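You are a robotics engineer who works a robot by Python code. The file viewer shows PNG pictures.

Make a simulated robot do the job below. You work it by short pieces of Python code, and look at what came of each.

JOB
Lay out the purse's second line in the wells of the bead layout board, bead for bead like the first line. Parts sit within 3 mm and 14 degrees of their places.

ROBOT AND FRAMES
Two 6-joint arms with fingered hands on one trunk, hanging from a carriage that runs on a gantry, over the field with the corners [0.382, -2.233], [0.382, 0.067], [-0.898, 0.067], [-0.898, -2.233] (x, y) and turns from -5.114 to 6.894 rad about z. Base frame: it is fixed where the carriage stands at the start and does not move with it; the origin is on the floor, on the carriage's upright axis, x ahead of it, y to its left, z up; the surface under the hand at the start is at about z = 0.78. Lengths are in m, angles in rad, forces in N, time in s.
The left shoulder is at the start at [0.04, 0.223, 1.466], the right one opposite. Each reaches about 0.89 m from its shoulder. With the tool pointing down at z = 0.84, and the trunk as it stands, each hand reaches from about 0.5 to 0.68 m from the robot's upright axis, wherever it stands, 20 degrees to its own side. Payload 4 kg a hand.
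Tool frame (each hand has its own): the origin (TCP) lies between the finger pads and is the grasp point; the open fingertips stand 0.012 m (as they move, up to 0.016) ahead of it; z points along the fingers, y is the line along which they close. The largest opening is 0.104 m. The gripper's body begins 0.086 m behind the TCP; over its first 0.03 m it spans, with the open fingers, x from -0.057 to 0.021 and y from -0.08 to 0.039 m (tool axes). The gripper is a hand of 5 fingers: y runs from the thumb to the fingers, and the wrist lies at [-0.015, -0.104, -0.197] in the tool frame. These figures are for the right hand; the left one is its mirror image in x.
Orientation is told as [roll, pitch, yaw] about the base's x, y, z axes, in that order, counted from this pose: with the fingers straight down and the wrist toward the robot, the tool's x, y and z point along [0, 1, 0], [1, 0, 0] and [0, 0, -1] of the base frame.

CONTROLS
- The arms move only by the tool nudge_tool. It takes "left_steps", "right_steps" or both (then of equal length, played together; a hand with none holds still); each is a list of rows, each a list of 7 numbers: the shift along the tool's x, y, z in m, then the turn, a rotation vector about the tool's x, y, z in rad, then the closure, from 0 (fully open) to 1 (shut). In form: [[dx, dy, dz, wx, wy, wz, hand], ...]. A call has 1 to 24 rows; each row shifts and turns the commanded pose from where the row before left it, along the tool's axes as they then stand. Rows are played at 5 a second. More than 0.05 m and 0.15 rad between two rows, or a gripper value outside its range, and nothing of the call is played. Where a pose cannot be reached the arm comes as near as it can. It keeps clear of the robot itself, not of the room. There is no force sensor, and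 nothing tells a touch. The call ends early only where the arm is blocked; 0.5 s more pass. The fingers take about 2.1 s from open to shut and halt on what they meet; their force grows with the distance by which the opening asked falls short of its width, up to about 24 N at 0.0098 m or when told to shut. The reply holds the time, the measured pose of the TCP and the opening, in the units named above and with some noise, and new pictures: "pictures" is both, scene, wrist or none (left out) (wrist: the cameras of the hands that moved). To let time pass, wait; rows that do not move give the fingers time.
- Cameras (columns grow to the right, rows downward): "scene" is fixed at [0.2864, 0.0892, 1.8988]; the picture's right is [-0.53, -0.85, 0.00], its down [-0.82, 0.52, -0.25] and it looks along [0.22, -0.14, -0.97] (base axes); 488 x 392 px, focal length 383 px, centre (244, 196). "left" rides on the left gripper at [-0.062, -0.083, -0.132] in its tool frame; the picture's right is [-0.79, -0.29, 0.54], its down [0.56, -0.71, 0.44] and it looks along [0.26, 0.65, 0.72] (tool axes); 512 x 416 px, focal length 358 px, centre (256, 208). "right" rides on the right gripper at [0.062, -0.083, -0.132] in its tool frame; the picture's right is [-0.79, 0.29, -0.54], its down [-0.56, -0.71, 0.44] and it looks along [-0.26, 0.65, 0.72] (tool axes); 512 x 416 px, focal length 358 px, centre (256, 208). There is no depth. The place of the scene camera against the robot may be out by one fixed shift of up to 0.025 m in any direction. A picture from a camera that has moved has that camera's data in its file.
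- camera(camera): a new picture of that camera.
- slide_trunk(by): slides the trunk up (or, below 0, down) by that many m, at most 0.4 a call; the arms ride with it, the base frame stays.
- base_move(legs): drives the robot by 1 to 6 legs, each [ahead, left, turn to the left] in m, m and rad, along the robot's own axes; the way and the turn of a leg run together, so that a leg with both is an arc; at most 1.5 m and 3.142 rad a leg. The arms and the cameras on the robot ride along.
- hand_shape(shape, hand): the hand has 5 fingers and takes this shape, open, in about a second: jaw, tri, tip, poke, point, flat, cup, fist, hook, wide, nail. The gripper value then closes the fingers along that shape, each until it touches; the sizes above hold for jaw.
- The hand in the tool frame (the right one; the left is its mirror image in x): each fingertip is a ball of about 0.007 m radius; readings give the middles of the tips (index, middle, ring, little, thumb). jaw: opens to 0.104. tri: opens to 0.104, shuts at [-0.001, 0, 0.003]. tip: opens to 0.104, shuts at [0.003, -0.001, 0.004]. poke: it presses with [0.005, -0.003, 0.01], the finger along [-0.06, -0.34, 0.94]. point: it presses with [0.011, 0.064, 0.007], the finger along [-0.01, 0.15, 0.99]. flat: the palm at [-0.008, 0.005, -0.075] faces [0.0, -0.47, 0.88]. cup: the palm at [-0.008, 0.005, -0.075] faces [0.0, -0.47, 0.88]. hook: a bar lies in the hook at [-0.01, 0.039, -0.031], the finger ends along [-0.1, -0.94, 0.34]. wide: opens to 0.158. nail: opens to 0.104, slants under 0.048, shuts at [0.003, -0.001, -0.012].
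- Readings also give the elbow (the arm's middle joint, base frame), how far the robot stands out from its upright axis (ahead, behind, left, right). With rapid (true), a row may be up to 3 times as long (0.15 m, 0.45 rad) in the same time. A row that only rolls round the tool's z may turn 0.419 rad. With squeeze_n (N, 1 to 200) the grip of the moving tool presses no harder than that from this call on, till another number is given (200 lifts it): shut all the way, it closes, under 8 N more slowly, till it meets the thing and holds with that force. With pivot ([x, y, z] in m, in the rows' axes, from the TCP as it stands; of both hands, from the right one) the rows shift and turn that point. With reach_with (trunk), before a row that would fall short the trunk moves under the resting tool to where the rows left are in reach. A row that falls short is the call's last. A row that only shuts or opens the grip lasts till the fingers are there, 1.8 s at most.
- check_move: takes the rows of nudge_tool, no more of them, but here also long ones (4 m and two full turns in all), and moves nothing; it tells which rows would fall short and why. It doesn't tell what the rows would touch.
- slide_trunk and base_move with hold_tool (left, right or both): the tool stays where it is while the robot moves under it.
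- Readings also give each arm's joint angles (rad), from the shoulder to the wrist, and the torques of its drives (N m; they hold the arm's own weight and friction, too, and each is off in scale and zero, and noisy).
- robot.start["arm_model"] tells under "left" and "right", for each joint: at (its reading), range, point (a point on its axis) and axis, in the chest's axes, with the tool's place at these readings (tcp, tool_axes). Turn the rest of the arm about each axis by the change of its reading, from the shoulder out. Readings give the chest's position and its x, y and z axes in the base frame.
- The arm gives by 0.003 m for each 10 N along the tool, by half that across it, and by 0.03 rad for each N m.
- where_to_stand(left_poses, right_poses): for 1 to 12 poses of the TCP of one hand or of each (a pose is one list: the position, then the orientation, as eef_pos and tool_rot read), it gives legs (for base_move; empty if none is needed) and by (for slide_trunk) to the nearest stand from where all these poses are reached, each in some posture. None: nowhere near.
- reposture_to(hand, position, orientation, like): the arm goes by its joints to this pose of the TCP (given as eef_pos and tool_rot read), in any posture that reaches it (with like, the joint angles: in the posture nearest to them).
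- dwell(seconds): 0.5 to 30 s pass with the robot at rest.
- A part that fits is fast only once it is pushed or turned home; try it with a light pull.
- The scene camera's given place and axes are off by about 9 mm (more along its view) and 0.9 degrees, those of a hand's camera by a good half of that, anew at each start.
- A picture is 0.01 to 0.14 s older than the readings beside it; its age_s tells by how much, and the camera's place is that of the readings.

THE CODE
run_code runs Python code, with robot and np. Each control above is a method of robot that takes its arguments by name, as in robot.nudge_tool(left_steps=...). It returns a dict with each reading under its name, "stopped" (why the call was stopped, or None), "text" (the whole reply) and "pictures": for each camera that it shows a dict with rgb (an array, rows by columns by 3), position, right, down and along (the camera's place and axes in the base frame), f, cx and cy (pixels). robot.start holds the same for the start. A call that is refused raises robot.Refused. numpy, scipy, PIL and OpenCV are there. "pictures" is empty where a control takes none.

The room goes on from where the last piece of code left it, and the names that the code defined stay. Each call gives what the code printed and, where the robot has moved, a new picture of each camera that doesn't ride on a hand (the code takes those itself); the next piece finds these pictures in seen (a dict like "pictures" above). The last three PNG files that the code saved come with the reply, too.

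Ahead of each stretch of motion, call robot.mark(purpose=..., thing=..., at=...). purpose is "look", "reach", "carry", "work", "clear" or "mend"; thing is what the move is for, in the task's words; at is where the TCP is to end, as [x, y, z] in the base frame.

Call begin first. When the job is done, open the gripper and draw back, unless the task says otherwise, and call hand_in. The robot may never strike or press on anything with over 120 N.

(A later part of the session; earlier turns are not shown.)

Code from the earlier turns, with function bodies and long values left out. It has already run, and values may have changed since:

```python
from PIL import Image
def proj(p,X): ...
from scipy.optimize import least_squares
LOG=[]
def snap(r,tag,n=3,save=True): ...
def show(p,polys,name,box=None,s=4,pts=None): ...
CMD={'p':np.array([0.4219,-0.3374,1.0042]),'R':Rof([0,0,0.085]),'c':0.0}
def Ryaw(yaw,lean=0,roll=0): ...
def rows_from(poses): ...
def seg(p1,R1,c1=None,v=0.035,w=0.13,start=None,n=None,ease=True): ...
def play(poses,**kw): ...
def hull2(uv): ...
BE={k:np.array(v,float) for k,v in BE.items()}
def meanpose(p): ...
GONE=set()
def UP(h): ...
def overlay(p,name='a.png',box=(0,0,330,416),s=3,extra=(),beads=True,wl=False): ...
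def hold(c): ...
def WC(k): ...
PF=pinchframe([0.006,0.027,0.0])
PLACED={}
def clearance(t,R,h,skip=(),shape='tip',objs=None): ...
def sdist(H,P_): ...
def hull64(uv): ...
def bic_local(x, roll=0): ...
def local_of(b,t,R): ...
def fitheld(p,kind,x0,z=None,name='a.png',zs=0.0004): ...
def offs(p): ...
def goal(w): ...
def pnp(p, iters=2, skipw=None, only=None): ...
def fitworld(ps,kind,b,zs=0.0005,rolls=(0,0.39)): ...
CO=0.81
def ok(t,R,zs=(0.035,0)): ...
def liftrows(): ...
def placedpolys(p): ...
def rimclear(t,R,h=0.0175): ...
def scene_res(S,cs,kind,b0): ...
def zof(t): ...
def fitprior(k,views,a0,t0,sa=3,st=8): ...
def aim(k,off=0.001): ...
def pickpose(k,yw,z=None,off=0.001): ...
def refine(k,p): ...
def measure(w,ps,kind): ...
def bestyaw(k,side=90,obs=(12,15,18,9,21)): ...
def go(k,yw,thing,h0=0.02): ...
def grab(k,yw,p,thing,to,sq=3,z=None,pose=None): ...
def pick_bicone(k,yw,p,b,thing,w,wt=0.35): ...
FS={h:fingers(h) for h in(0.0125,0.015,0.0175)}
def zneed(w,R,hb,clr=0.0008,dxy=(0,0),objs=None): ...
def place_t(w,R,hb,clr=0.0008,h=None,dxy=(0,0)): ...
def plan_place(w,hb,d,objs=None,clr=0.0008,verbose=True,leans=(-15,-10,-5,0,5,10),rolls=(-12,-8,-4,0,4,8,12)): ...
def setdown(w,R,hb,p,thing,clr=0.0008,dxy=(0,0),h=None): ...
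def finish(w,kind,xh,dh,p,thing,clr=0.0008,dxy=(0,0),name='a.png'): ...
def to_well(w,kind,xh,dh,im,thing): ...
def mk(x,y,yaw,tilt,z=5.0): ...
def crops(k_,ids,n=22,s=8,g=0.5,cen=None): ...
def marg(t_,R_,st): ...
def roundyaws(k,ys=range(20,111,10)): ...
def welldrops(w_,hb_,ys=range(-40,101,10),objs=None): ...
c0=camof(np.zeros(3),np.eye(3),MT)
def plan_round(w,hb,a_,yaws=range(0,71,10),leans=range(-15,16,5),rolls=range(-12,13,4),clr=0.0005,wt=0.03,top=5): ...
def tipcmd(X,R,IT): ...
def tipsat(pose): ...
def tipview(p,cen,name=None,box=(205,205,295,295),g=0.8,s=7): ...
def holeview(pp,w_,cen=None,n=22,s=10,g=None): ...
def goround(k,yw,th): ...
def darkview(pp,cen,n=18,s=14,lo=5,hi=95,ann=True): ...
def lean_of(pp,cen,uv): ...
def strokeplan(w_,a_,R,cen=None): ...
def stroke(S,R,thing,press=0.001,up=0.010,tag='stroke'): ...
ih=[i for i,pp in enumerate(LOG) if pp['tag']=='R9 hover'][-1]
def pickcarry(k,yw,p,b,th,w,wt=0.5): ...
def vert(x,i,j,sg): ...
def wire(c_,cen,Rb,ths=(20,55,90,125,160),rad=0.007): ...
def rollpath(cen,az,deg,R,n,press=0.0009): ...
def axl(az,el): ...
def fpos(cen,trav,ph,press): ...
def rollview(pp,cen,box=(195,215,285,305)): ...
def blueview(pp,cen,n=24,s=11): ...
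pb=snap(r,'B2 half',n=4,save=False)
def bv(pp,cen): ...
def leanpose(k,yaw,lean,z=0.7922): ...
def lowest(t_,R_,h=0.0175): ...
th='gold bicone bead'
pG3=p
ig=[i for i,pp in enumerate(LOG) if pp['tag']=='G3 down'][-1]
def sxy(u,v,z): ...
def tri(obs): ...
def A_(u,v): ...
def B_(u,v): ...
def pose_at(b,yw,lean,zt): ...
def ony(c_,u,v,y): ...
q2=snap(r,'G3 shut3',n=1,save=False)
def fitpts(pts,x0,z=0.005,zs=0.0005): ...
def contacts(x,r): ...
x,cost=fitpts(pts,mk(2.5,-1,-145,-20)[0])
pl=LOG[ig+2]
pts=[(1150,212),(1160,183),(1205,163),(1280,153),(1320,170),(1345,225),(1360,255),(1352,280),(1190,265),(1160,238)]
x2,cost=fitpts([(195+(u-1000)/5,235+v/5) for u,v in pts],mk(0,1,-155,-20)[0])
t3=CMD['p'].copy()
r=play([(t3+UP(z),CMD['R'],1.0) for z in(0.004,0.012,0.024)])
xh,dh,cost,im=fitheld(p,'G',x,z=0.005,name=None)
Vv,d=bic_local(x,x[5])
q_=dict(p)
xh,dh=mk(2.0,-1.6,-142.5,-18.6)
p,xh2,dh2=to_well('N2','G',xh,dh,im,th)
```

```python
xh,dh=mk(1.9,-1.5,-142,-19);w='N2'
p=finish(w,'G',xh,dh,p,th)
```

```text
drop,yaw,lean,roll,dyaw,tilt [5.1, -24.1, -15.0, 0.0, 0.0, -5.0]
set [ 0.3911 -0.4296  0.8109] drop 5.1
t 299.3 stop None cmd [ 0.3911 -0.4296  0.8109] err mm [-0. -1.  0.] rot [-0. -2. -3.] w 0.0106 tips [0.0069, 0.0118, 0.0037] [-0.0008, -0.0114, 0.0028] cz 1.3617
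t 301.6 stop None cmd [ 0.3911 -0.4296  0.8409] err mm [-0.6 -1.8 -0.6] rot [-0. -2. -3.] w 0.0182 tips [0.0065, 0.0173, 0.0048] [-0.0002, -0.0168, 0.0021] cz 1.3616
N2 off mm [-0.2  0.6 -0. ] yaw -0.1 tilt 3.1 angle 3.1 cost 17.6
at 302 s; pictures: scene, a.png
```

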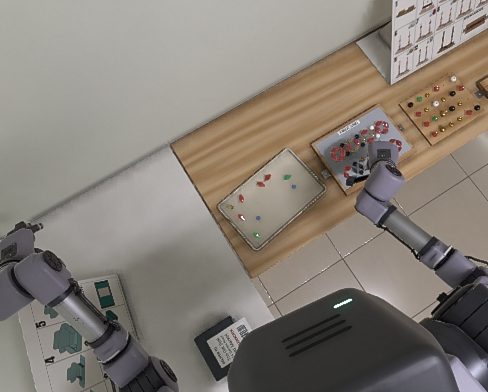

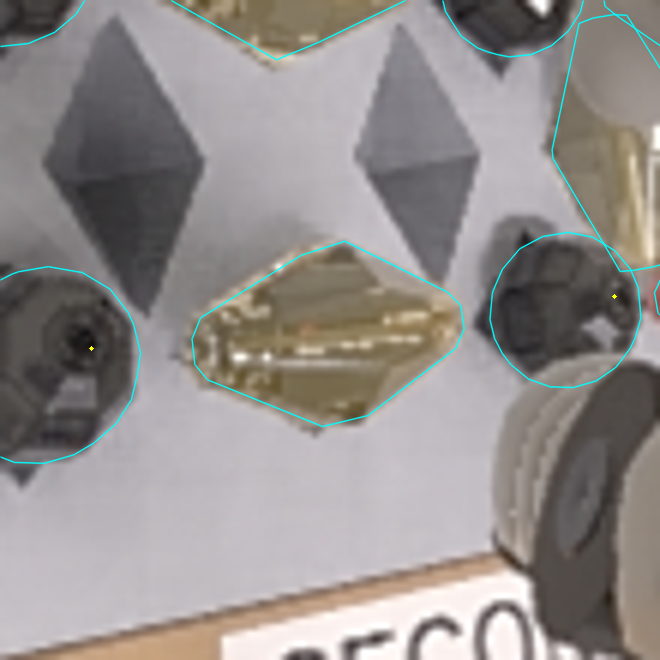

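```python
k='R4';w='N1';th='red bicone bead'
for k_ in('R4','R3'):
    x,cost=fitworld([pG3,LOG[ih],pb],'R',BE[k_]);print(k_,x[:3],np.degrees(x[3:]),cost,BE[k_][:3],np.degrees(BE[k_][3:]))
yw=np.degrees(BE[k][3])-90-15;print(yw,clearance(*pickpose(k,yw),0.0175,[k]),rimclear(*pickpose(k,yw)),ok(*pickpose(k,yw)))
p,b=go(k,yw,th)
```

```text
R4 [ 0.5275 -0.1531  0.7925] [ 99.0544 -21.1862  -6.5088] 57.78984706686803 [ 0.5282 -0.1533  0.7919] [ 98.3311 -21.9927]
R3 [ 0.5205 -0.1245  0.7925] [36.2861  7.4992 -1.2552] 37.23851717708371 [ 0.5206 -0.1245  0.7922] [33.2807  0.1829]
-6.668936007151686 (np.float64(8.7), 'R3') 3.1 ok
t 304.6 stop None cmd [ 0.5288 -0.1553  0.8206] err mm [-0.7 -1.2  0.1] rot [-3.  0.  2.] w 0.0182 tips [0.0065, 0.0173, 0.0048] [-0.0002, -0.0168, 0.0021] cz 1.3616
offs [-0.6 -0.9 -0. ] n 1 own None None clear (np.float64(8.7), 'R3')
refine [-0.1  0.5  0. ] 2.3 free [-0.1  0.4  0. ] [101.  -21.9] 5.9
at 305 s; pictures: scene, b.png
```

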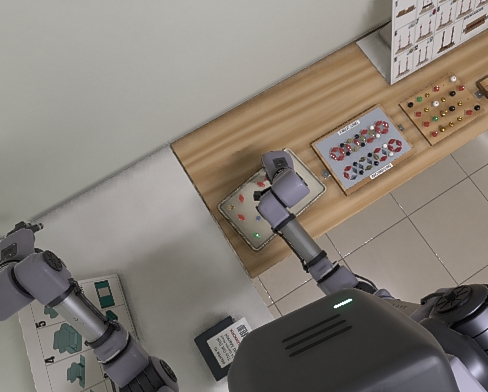

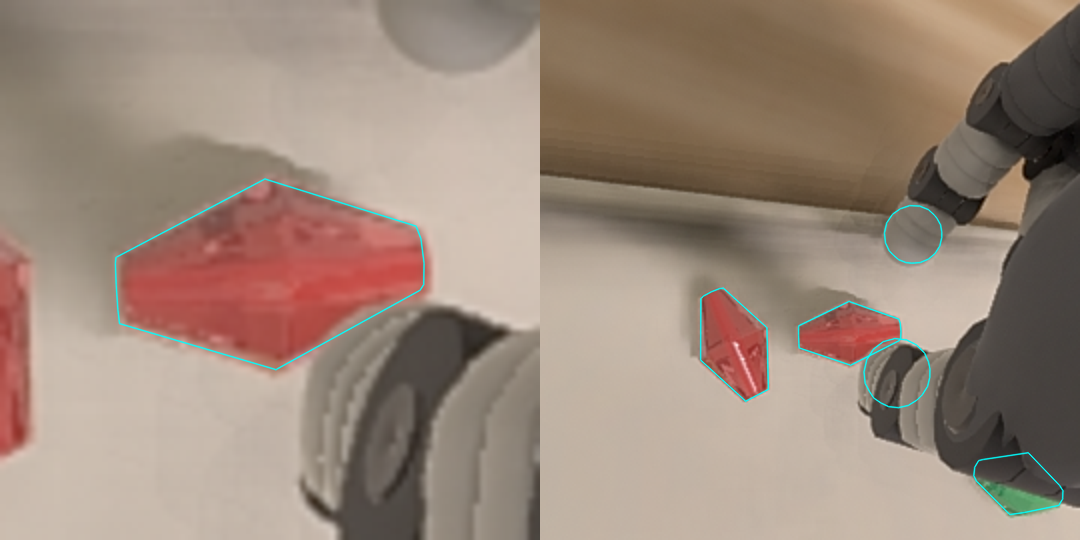

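```python
xh,dh,im=pick_bicone(k,yw,p,b,th,w,wt=0.5);print(contacts(xh,LOG[-1]['r']))
Image.fromarray(im).save('b.png')
```

```text
t 305.5 stop None cmd [ 0.5293 -0.1543  0.7966] err mm [-0.2 -1.  -0.7] rot [-1. -1.  0.] w 0.0185 tips [0.0065, 0.0173, 0.0048] [-0.0002, -0.0168, 0.0021] cz 1.3617
elbow 7.62 8.3
t 306.6 stop None cmd [ 0.5293 -0.1543  0.7966] err mm [-0.5 -1.2 -0.9] rot [-3.  0.  0.] w 0.0118 tips [0.0061, 0.011, 0.0035] [-0.0012, -0.0141, 0.0016] cz 1.3616
t 307.7 stop None cmd [ 0.5293 -0.1543  0.8146] err mm [-1.  -0.4 -0.7] rot [-3.  0.  0.] w 0.0107 tips [0.0061, 0.011, 0.0035] [-0.0005, -0.0135, 0.0036] cz 1.3616
before [ 2.1 -1.9  4.9] [-152.5   22. ]
held [ 2.8 -2.1  5. ] [-145.4   26.9   34.2] cost 5.2
[np.float64(4.9), np.float64(12.7), np.float64(-2.7), np.float64(11.6)]
at 308 s; pictures: scene, b.png
```

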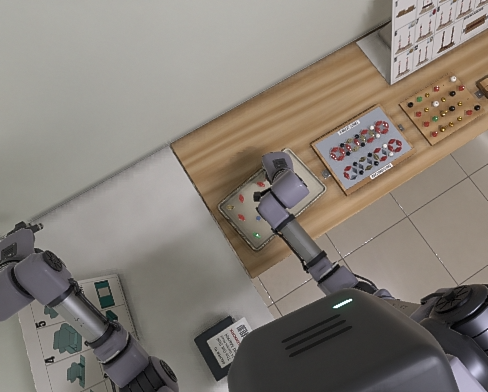

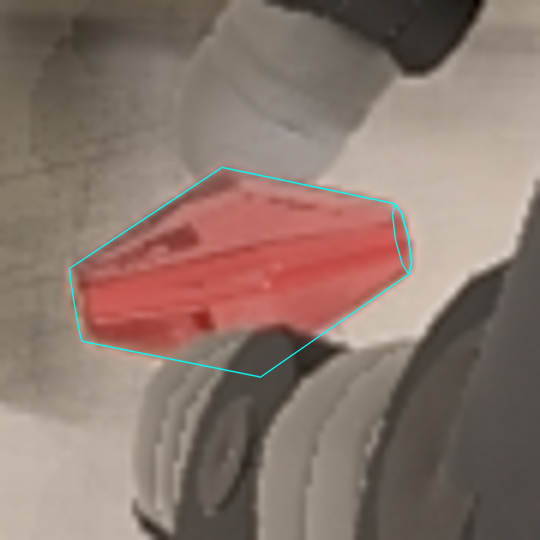

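```python
plan_place.__defaults__=(None,0.0008,True,(-20,-15,-10,-5,0,5,10,15,18),(-12,-8,-4,0,4,8,12))
xh,dh=mk(2.8,-2.1,-144.7,24.5)
p,xh2,dh2=to_well(w,'R',xh,dh,im,th);print(contacts(xh2,p['r']))
```

```text
drop,yaw,lean,roll,dyaw,tilt [5.2, -20.9, 18.0, 0.0, 0.0, 8.0]
place [ 0.3901 -0.3785  0.8084] drop 5.2
t 310.4 stop None cmd [ 0.3901 -0.3785  0.8244] err mm [ 0.2 -3.1 -0.4] rot [ 4.  5. -1.] w 0.0106 tips [0.0061, 0.011, 0.0035] [-0.0005, -0.0135, 0.0036] cz 1.3616
offs [-0.1 -1.6 -0.5] 0 6
held [ 2.5 -2.   4.9] [-147.8   33.2  -54.6] cost 21.1
[np.float64(4.0), np.float64(12.9), np.float64(-2.3), np.float64(11.8)]
at 310 s; pictures: scene, b.png
```

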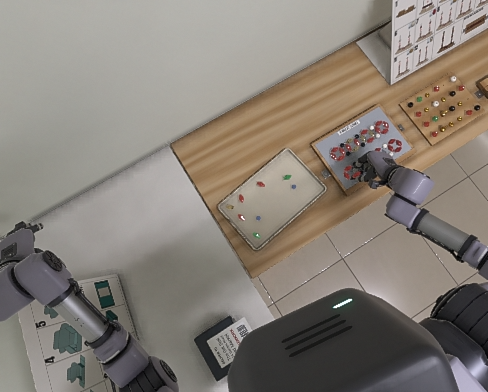

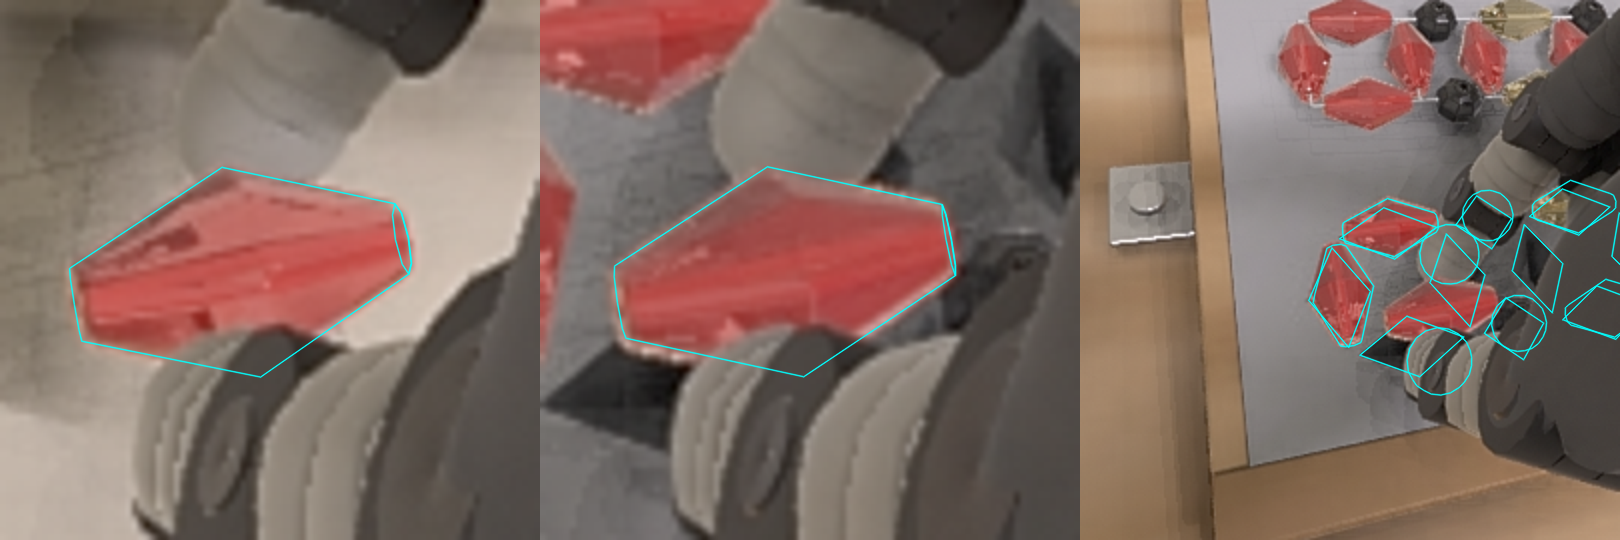

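```python
xh,dh=mk(2.6,-2.1,-144.5,26)
p=finish(w,'R',xh,dh,p,th)
```

```text
drop,yaw,lean,roll,dyaw,tilt [5.1, -20.9, 18.0, 0.0, 0.0, 9.0]
set [ 0.3903 -0.377   0.8088] drop 5.1
t 311.3 stop None cmd [ 0.3903 -0.377   0.8088] err mm [-0.4 -0.5 -0.8] rot [3. 6. 3.] w 0.0106 tips [0.0061, 0.011, 0.0035] [-0.0005, -0.0135, 0.0036] cz 1.3616
t 313.6 stop None cmd [ 0.3903 -0.377   0.8388] err mm [-0.5 -1.2 -0.7] rot [3. 6. 1.] w 0.0194 tips [0.007, 0.0157, 0.0038] [-0.0006, -0.0181, 0.0031] cz 1.3616
N1 off mm [0.1 0.9 0. ] yaw 0.3 tilt -6.5 angle 6.5 cost 10.0
at 314 s; pictures: scene, a.png
```

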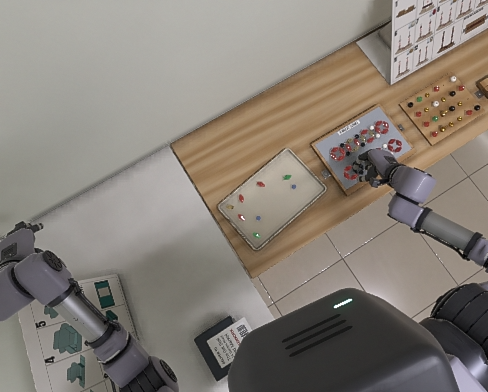

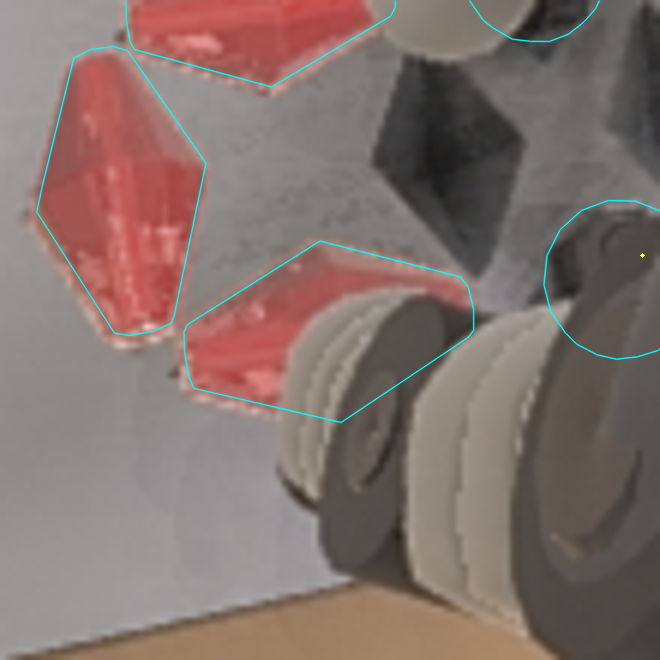

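```python
print(FS.keys())
xn,dn=mk(3.0,-1.5,-148.3,0)
for w_ in('C2','C3','C4','C6'):print(w_);plan_place(w_,xn[:3],dn)
for first,second in(('C2','C3'),('C3','C2')):
    PLACED[first]=goal(first);print(second,'after',first);plan_place(second,xn[:3],dn);del PLACED[first]
for k_ in('R3','R1','R6','G1'):
    ax=np.degrees(BE[k_][3]);o=[]
    for ob in(12,16,-14):
        y_=ax+90-ob;c_=clearance(*pickpose(k_,y_),0.0175,[k_]);o.append((round(y_),ob,float(c_[0]),c_[1],float(rimclear(*pickpose(k_,y_))),float(rimclear(*pickpose(k_,y_),0.016)),ok(*pickpose(k_,y_))[:2]))
    print(k_,o)
```

```text
dict_keys([0.0125, 0.015, 0.0175])
C2
drop,yaw,lean,roll,dyaw,tilt [10.2, 74.8, 0.0, -4.0, 4.0, 1.0]
C3
drop,yaw,lean,roll,dyaw,tilt [9.5, 74.8, 0.0, 4.0, 4.0, -1.0]
C4
drop,yaw,lean,roll,dyaw,tilt [12.3, 70.8, 5.0, -4.0, 0.0, -3.0]
C6
drop,yaw,lean,roll,dyaw,tilt [12.7, 70.8, 0.0, 0.0, 0.0, 0.0]
C3 after C2
drop,yaw,lean,roll,dyaw,tilt [12.0, 72.8, 0.0, -4.0, 2.0, 1.0]
C2 after C3
drop,yaw,lean,roll,dyaw,tilt [12.6, 70.8, 0.0, -4.0, 0.0, 1.0]
R3 [(111, 12, 37.3, 'R1', 21.3, 21.3, 'ok'), (107, 16, 36.9, 'R1', 22.5, 22.4, 'ok'), (137, -14, 43.6, 'R1', 13.2, 13.8, 'ok')]
R1 [(62, 12, 16.3, 'G1', 6.0, 7.1, 'ok'), (58, 16, 17.6, 'G1', 5.0, 6.1, 'ok'), (88, -14, 9.0, 'G1', 14.3, 15.0, 'ok')]
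R6 [(96, 12, 21.2, 'B1', 2.4, 3.5, 'ok'), (92, 16, 19.9, 'B1', 2.4, 3.6, 'ok'), (122, -14, 20.5, 'R1', 3.3, 4.6, 'ok')]
G1 [(130, 12, 12.5, 'R1', -0.9, -0.3, 'ok'), (126, 16, 11.4, 'R1', -1.4, -0.5, 'ok'), (156, -14, 16.1, 'R6', 1.5, 2.3, 'ok')]
at 314 s; pictures: scene
```

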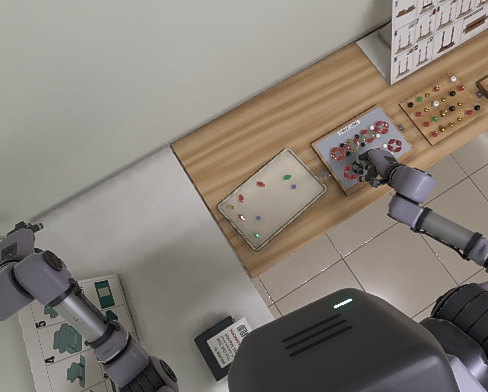

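```python
FS_all=dict(FS);FS={h:FS_all[h] for h in(0.0125,0.015)}
rl=(-20,-16,-12,-8,-4,0,4,8,12,16,20)
for w_ in('C2','C3','C4','C6'):print(w_);plan_place(w_,xn[:3],dn,rolls=rl,clr=0.0006)
for first,second in(('C2','C3'),('C3','C2')):
    PLACED[first]=goal(first);print(second,'after',first);plan_place(second,xn[:3],dn,rolls=rl,clr=0.0006);del PLACED[first]
for w_ in('C4','C6'):
    print(w_,[(r_,[round((zneed(w_,Ryaw(y_,0,r_)@PF.T,xn[:3],0.0006)-0.0039)*1000,1) for y_ in(71,75,79)]) for r_ in(-20,-12,-4,4,12,20)])
```

```text
C2
drop,yaw,lean,roll,dyaw,tilt [9.4, 74.8, 0.0, -4.0, 4.0, 1.0]
C3
drop,yaw,lean,roll,dyaw,tilt [9.3, 72.8, 0.0, 4.0, 2.0, -1.0]
C4
drop,yaw,lean,roll,dyaw,tilt [10.6, 72.8, 0.0, 0.0, 2.0, 0.0]
C6
drop,yaw,lean,roll,dyaw,tilt [11.2, 70.8, 0.0, -4.0, 0.0, 1.0]
C3 after C2
drop,yaw,lean,roll,dyaw,tilt [11.2, 70.8, 0.0, 0.0, 0.0, 0.0]
C2 after C3
drop,yaw,lean,roll,dyaw,tilt [10.6, 72.8, 0.0, 0.0, 2.0, 0.0]
C4 [(-20, [np.float64(14.7), np.float64(14.8), np.float64(15.4)]), (-12, [np.float64(13.1), np.float64(13.8), np.float64(14.1)]), (-4, [np.float64(11.4), np.float64(11.5), np.float64(13.0)]), (4, [np.float64(12.3), np.float64(12.0), np.float64(11.5)]), (12, [np.float64(14.1), np.float64(13.4), np.float64(12.4)]), (20, [np.float64(15.1), np.float64(14.4), np.float64(13.5)])]
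C6 [(-20, [np.float64(14.7), np.float64(15.1), np.float64(16.0)]), (-12, [np.float64(13.5), np.float64(13.9), np.float64(14.4)]), (-4, [np.float64(11.2), np.float64(12.6), np.float64(13.7)]), (4, [np.float64(12.2), np.float64(11.9), np.float64(11.1)]), (12, [np.float64(14.0), np.float64(13.2), np.float64(12.2)]), (20, [np.float64(14.7), np.float64(14.3), np.float64(13.4)])]
at 314 s; pictures: none, as the robot has not moved
```

```python
CN=0.852
def setdown(w,R,hb,p,thing,clr=0.0008,dxy=(0,0),h=None):
    t,drop=place_t(w,R,hb,clr=clr,dxy=dxy);t=t-offs(p)*0.8;print('set',t,'drop',round(drop*1000,1))
    a=seg(t+UP(0.002),R,v=0.009,w=0.08);a=a+[(t,R,1.0)];txt=robot.check_move(right_steps=rows_from(a))['text'];assert 'every row' in txt,txt
    r=play(a);snap(r,w+' down',n=1,save=False)
    robot.mark(purpose='clear',thing=thing,at=[float(v) for v in t+UP(0.03)])
    r=play([(t,R,CN),(t,R,CN),(t+UP(0.006),R,CN),(t+UP(0.018),R,CN),(t+UP(0.03),R,CO)]);p=snap(r,w+' after',save=False)
    PLACED[w]=goal(w);pnp(p);return p
k='R3';w='C4';BE[k][3]=np.radians(34.5)
yw=34.5+90-15;print(ok(*pickpose(k,yw)))
p,b=go(k,yw,th)
```

```text
ok
t 318.1 stop None cmd [ 0.5234 -0.1214  0.8206] err mm [-2.6 -2.1  0.4] rot [9. 3. 1.] w 0.0194 tips [0.007, 0.0157, 0.0038] [-0.0006, -0.0181, 0.0031] cz 1.3616
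offs [-2.1 -0.6 -0.1] n 3 own None None clear (np.float64(37.1), 'R1')
refine [-0.4 -0.4  0. ] -0.4 free [-0.1 -0.4  0. ] [31.1  6.7] 5.8
at 318 s; pictures: scene, b.png
```

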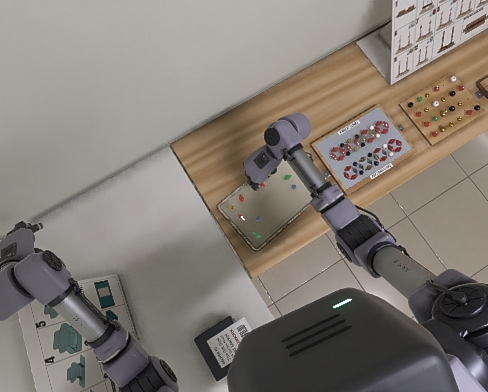

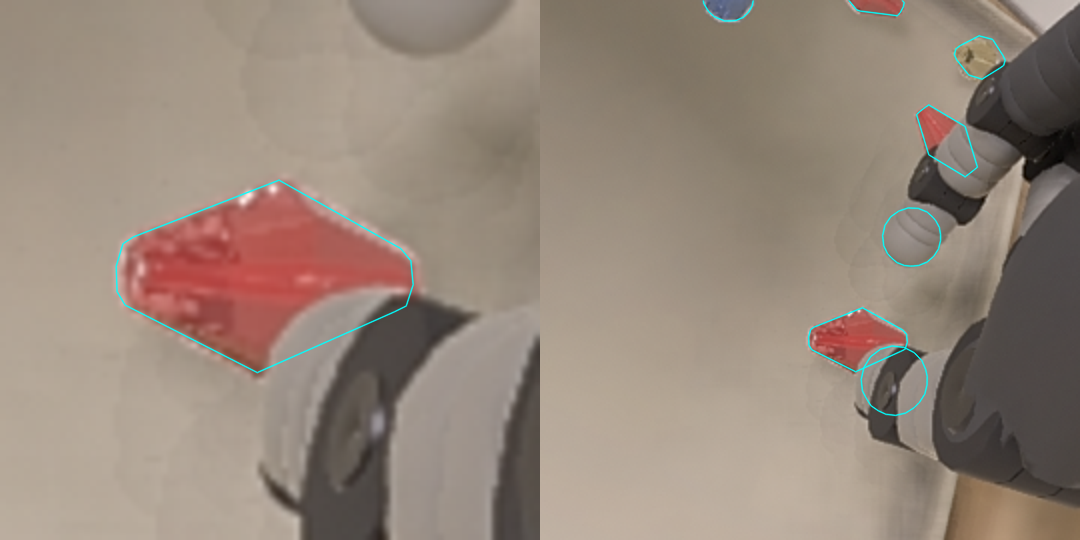

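```python
def pick2(k,yw,p,b,thing,w,wt=0.5,co=None,shift=np.zeros(3)):
    co=CO if co is None else co
    BE[k][:2]+=wt*(b[:2]-BE[k][:2]);t,R=pickpose(k,yw,0.7964);t=t+shift;t[:2]-=offs(p)[:2]*0.8;t[2]-=np.clip(offs(p)[2],-0.0006,0.0006)*0.5
    r=play([(t+UP(0.012),R,co),(t+UP(0.003),R,co),(t,R,co)]);q=snap(r,k+' down',n=2,save=False);print('elbow',r['right_joint torques'][3],p['r']['right_joint torques'][3])
    x0=local_of(BE[k],*meanpose(q))
    if np.cos(x0[3])>0:x0[3]-=np.pi;x0[4]*=-1
    xd,dd,cost,im0=fitheld(q,k[0],x0,z=0.0047,name=None);e=np.array([0.88,-0.48,0]);err=(xd[:3]-np.array([0.0029,-0.0016,0.0047]))@e
    print('model',(x0[:3]*1000).round(1),np.degrees(x0[3:5]).round(1),'axial err',round(err*1000,1))
    if 0.001<abs(err)<0.004 and cost<25:
        d_=R@e*err;d_[2]=0;t=t+d_;r=play([(t,R,co)])
    r=play(hold(1.0)+hold(1.0),squeeze_n=3);q2=snap(r,k+' shut',n=1,save=False)
    sep=np.linalg.norm(np.subtract(r['right_fingertips'][0],r['right_fingertips'][4]));assert 0.021<sep<0.0305,('tips apart',sep)
    robot.mark(purpose='carry',thing=thing,at=[float(v) for v in WC(w)+UP(0.02)])
    r=play(liftrows());p=snap(r,k+' lift',save=False);GONE.add(k)
    x0[3]+=np.radians(3);xh,dh,cost,im=fitheld(p,k[0],x0,z=0.005,name=None);print('contacts',[float(v) for v in contacts(xh,r)])
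    Image.fromarray(np.hstack([im0,im])).save('b.png');return xh,dh,im
xh,dh,im=pick2(k,yw,p,b,th,w)
```

```text
t 319.0 stop None cmd [ 0.5248 -0.1211  0.7964] err mm [-0.2 -1.1  1.1] rot [-2.  4. -0.] w 0.0195 tips [0.007, 0.0157, 0.0038] [-0.0006, -0.0181, 0.0031] cz 1.3617
elbow 7.32 7.26
held [ 3.3 -2.   4.7] [-156.1    6.5   -3.2] cost 14.1
model [ 4.7 -1.5  4.9] [-152.5    0.3] axial err 0.6
t 320.1 stop None cmd [ 0.5248 -0.1211  0.7964] err mm [-0.4 -1.3  1. ] rot [-2.  4. -0.] w 0.0098 tips [0.0059, 0.0116, 0.003] [0.0004, -0.0138, 0.0027] cz 1.3616
t 321.1 stop None cmd [ 0.5248 -0.1211  0.8144] err mm [ 0.1 -3.2 -1.4] rot [-4.  3. -0.] w 0.0091 tips [0.0059, 0.0116, 0.003] [-0.0012, -0.0138, 0.0032] cz 1.3616
held [ 2.3 -1.8  5. ] [-147.8    1.6   -7.1] cost 5.8
contacts [4.1, 13.5, -3.4, 12.1]
at 321 s; pictures: scene, b.png
```

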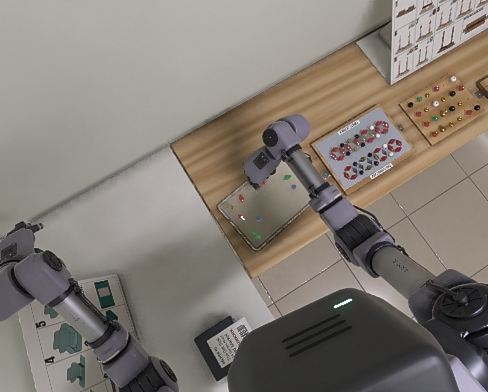

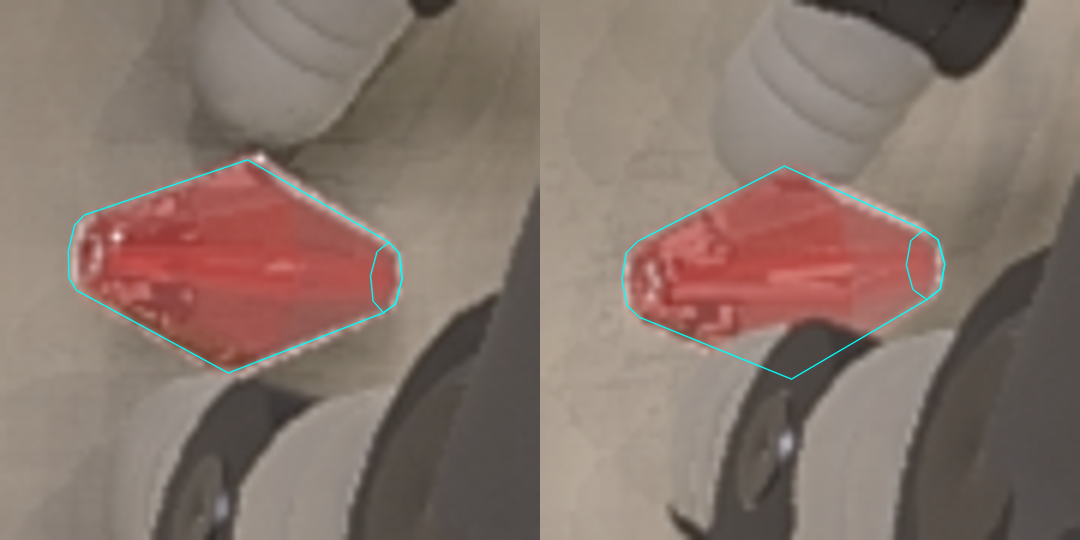

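```python
plan_place.__defaults__=(None,0.0006,True,(-20,-15,-10,-5,0,5,10,15,18),(-12,-8,-4,0,4,8,12))
xh,dh=mk(2.3,-1.8,-147.3,0.5)
p,xh2,dh2=to_well(w,'R',xh,dh,im,th);print(contacts(xh2,p['r']))
Image.fromarray(overlay(p,None,wl=True,extra=placedpolys(p),box=(110,130,330,400),s=4)).save('a.png')
```

```text
drop,yaw,lean,roll,dyaw,tilt [10.7, 71.8, 0.0, 0.0, 2.0, 0.0]
place [ 0.4092 -0.4453  0.8163] drop 11.9
t 324.7 stop None cmd [ 0.4092 -0.4453  0.8323] err mm [-0.1 -2.4 -0.1] rot [1. 8. 3.] w 0.0091 tips [0.0059, 0.0116, 0.003] [-0.0012, -0.0138, 0.0032] cz 1.3616
offs [-0.6 -1.3 -1.2] 2 30
held [ 2.6 -2.2  5. ] [-145.5    0.8   13.4] cost 7.4
[np.float64(5.1), np.float64(13.4), np.float64(-3.4), np.float64(11.8)]
at 325 s; pictures: scene, b.png, a.png
```

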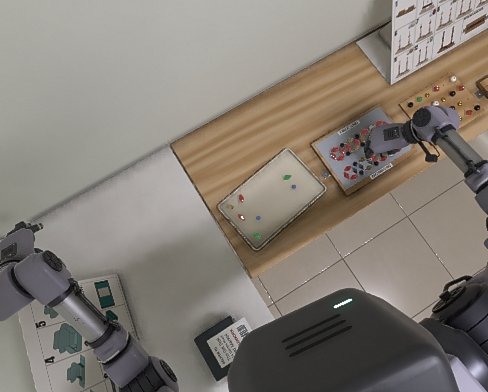

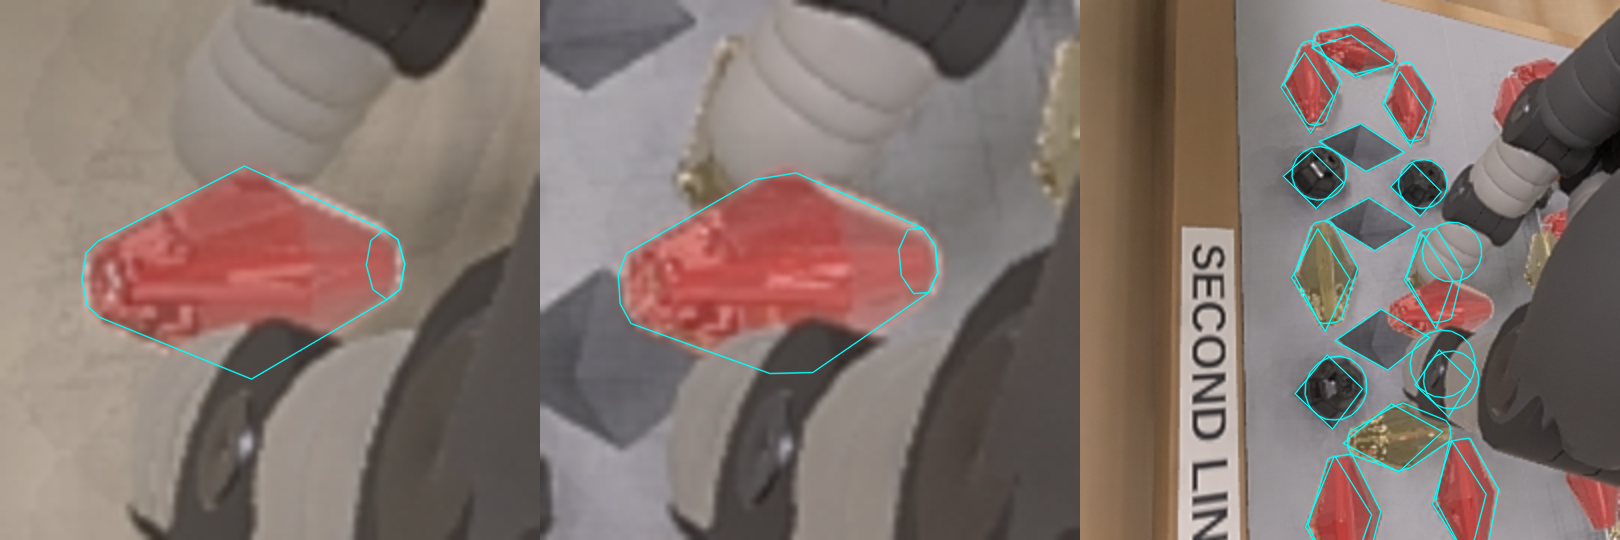

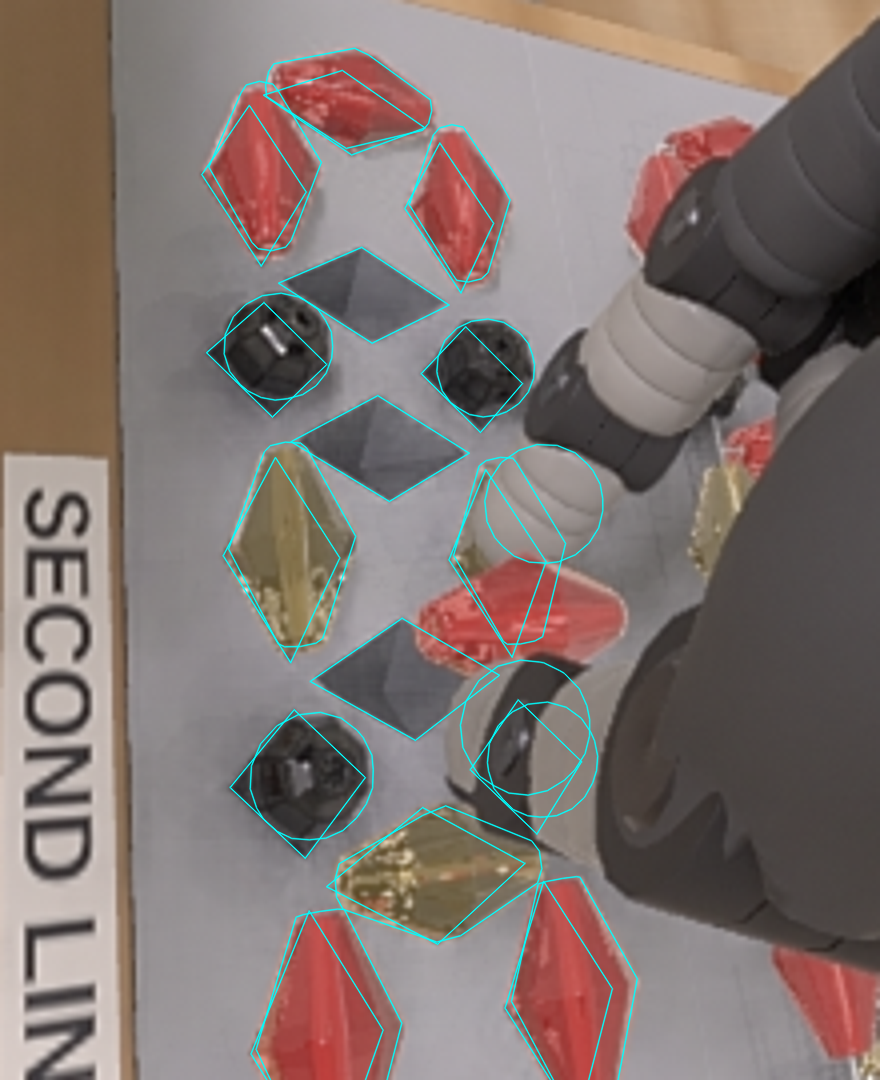

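```python
xh,dh=mk(2.45,-2.0,-146.4,0.5)
p=finish(w,'R',xh,dh,p,th,clr=0.0007)
pd=LOG[-2];pnp(pd);print('down offs',offs(pd)*1000)
Image.fromarray(overlay(pd,None,wl=True,extra=placedpolys(pd),box=(150,210,320,380),s=5)).save('b.png')
```

```text
drop,yaw,lean,roll,dyaw,tilt [11.1, 70.8, 5.0, 0.0, 2.0, -4.0]
set [ 0.4104 -0.4444  0.8162] drop 11.1
t 325.6 stop None cmd [ 0.4104 -0.4444  0.8162] err mm [-1.1 -2.5 -1.4] rot [1. 2. 5.] w 0.0091 tips [0.0059, 0.0116, 0.003] [-0.0006, -0.0139, 0.0024] cz 1.3617
t 327.8 stop None cmd [ 0.4104 -0.4444  0.8462] err mm [-0.2 -2.4 -0.1] rot [-1.  1.  4.] w 0.018 tips [0.0074, 0.0158, 0.0043] [-0.0003, -0.0178, 0.0033] cz 1.3616
C4 off mm [-0.9 -0.2  0. ] yaw -5.3 tilt 17.8 angle 18.5 cost 4.4
down offs [-1.1807 -1.7142 -1.4499]
at 328 s; pictures: scene, a.png, b.png
```

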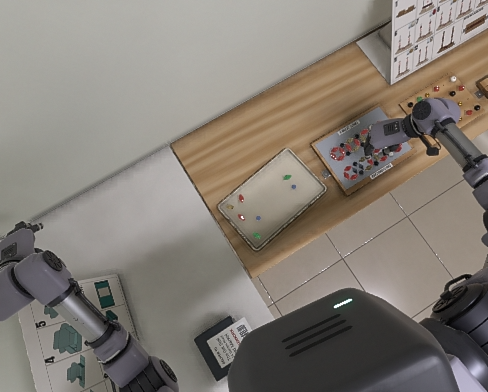

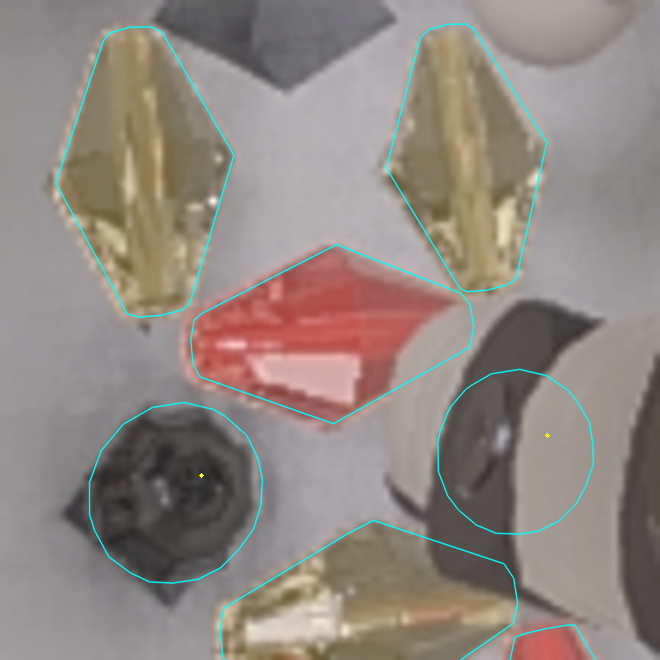

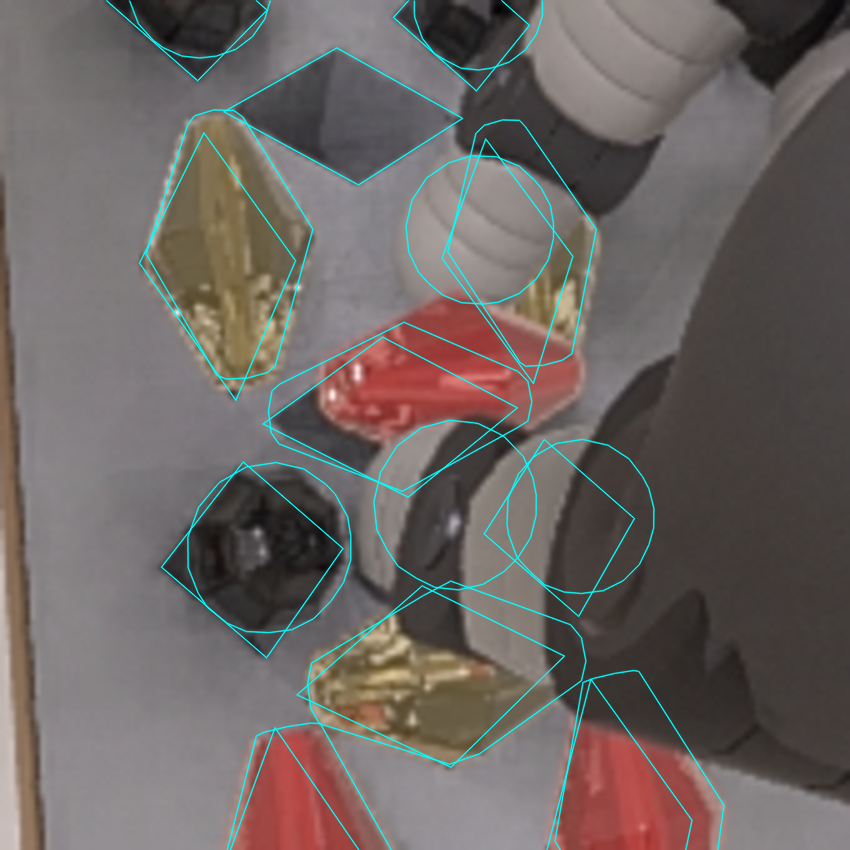

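```python
VC4=[snap(p['r'],'C4 after8',n=8,save=False)];pnp(VC4[0])
k='R1';w='C3';yw=np.degrees(BE[k][3])+90-14;print(yw,ok(*pickpose(k,yw)))
p,b=go(k,yw,th)
```

```text
59.69594212024616 ok
t 331.7 stop None cmd [ 0.5179 -0.0503  0.8206] err mm [-0.2 -2.1  0.4] rot [ 2.  2. -0.] w 0.0183 tips [0.0074, 0.0158, 0.0043] [-0.0003, -0.0178, 0.0033] cz 1.3616
offs [-1.2 -0.5  0.2] n 3 own None None clear (np.float64(17.0), 'G1')
refine [-0.6  0.3  0. ] 0.5 free [-0.5 -0.   0. ] [-24.9  21.5] 6.0
at 332 s; pictures: scene, b.png
```

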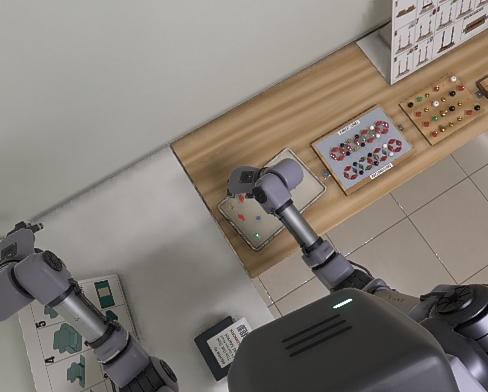

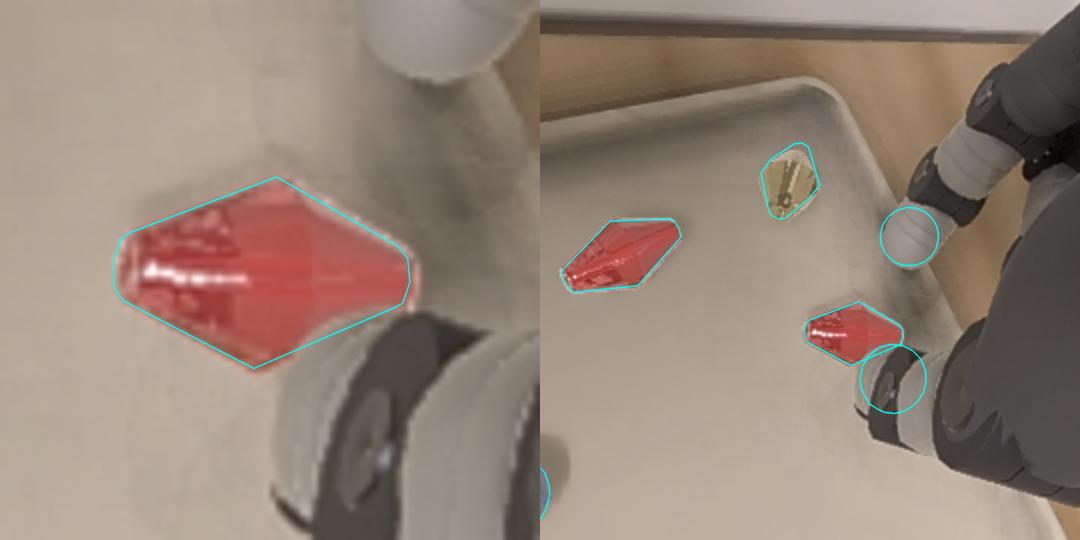

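```python
pR1=snap(p['r'],'R1 hover8',n=8,save=False);pnp(pR1)
xh,dh,im=pick2(k,yw,p,b,th,w)
```

```text
t 332.8 stop None cmd [ 0.5186 -0.0497  0.7963] err mm [-1.2 -1.2  1. ] rot [ 2.  2. -0.] w 0.0183 tips [0.0074, 0.0158, 0.0043] [-0.0003, -0.0178, 0.0033] cz 1.3616
elbow 8.11 7.78
held [ 3.1 -2.4  4.7] [-157.7    8.1   -4.3] cost 16.4
model [ 3.3 -1.9  4.9] [-153.5   -0.4] axial err 0.6
t 333.9 stop None cmd [ 0.5186 -0.0497  0.7963] err mm [-0.9 -1.4  1. ] rot [ 2.  2. -0.] w 0.0075 tips [0.0061, 0.0097, 0.0044] [-0.0007, -0.0155, 0.0033] cz 1.3616
t 334.8 stop None cmd [ 0.5186 -0.0497  0.8143] err mm [-0.5 -0.9 -0.2] rot [ 4.  0. -4.] w 0.0071 tips [0.0061, 0.0097, 0.0044] [-0.0007, -0.0155, 0.0033] cz 1.3616
held [ 2.8 -2.8  5. ] [-149.4    5.9  -53. ] cost 9.8
contacts [3.6, 12.5, -3.2, 12.8]
at 335 s; pictures: scene, b.png
```

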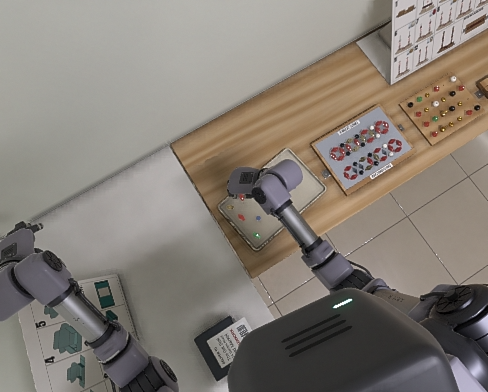

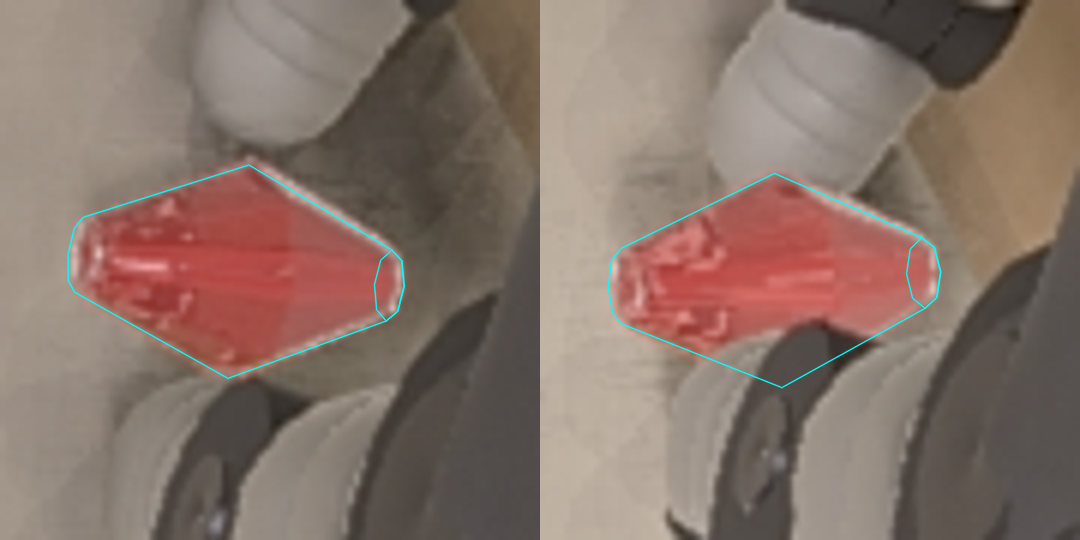

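```python
xh,dh=mk(2.8,-2.8,-147.5,0)
p,xh2,dh2=to_well(w,'R',xh,dh,im,th);print(contacts(xh2,p['r']))
pv=snap(p['r'],'C3 hover8',n=8,save=False);pnp(pv);VC4.append(pv)
Image.fromarray(overlay(pv,None,wl=True,extra=placedpolys(pv),box=(110,170,330,416),s=4)).save('a.png')
```

```text
drop,yaw,lean,roll,dyaw,tilt [10.0, 70.0, 0.0, 0.0, 0.0, 0.0]
place [ 0.4102 -0.4128  0.8147] drop 10.3
t 338.6 stop None cmd [ 0.4102 -0.4128  0.8307] err mm [-0.2 -1.5 -0.7] rot [-1.  3. -4.] w 0.0071 tips [0.0061, 0.0097, 0.0044] [-0.0007, -0.0155, 0.0033] cz 1.3617
offs [-0.9 -0.8 -0.8] 2 18
held [ 3.1 -3.1  5. ] [-146.8    4.9   -8.6] cost 11.9
[np.float64(4.5), np.float64(12.4), np.float64(-3.5), np.float64(12.6)]
at 339 s; pictures: scene, b.png, a.png
```

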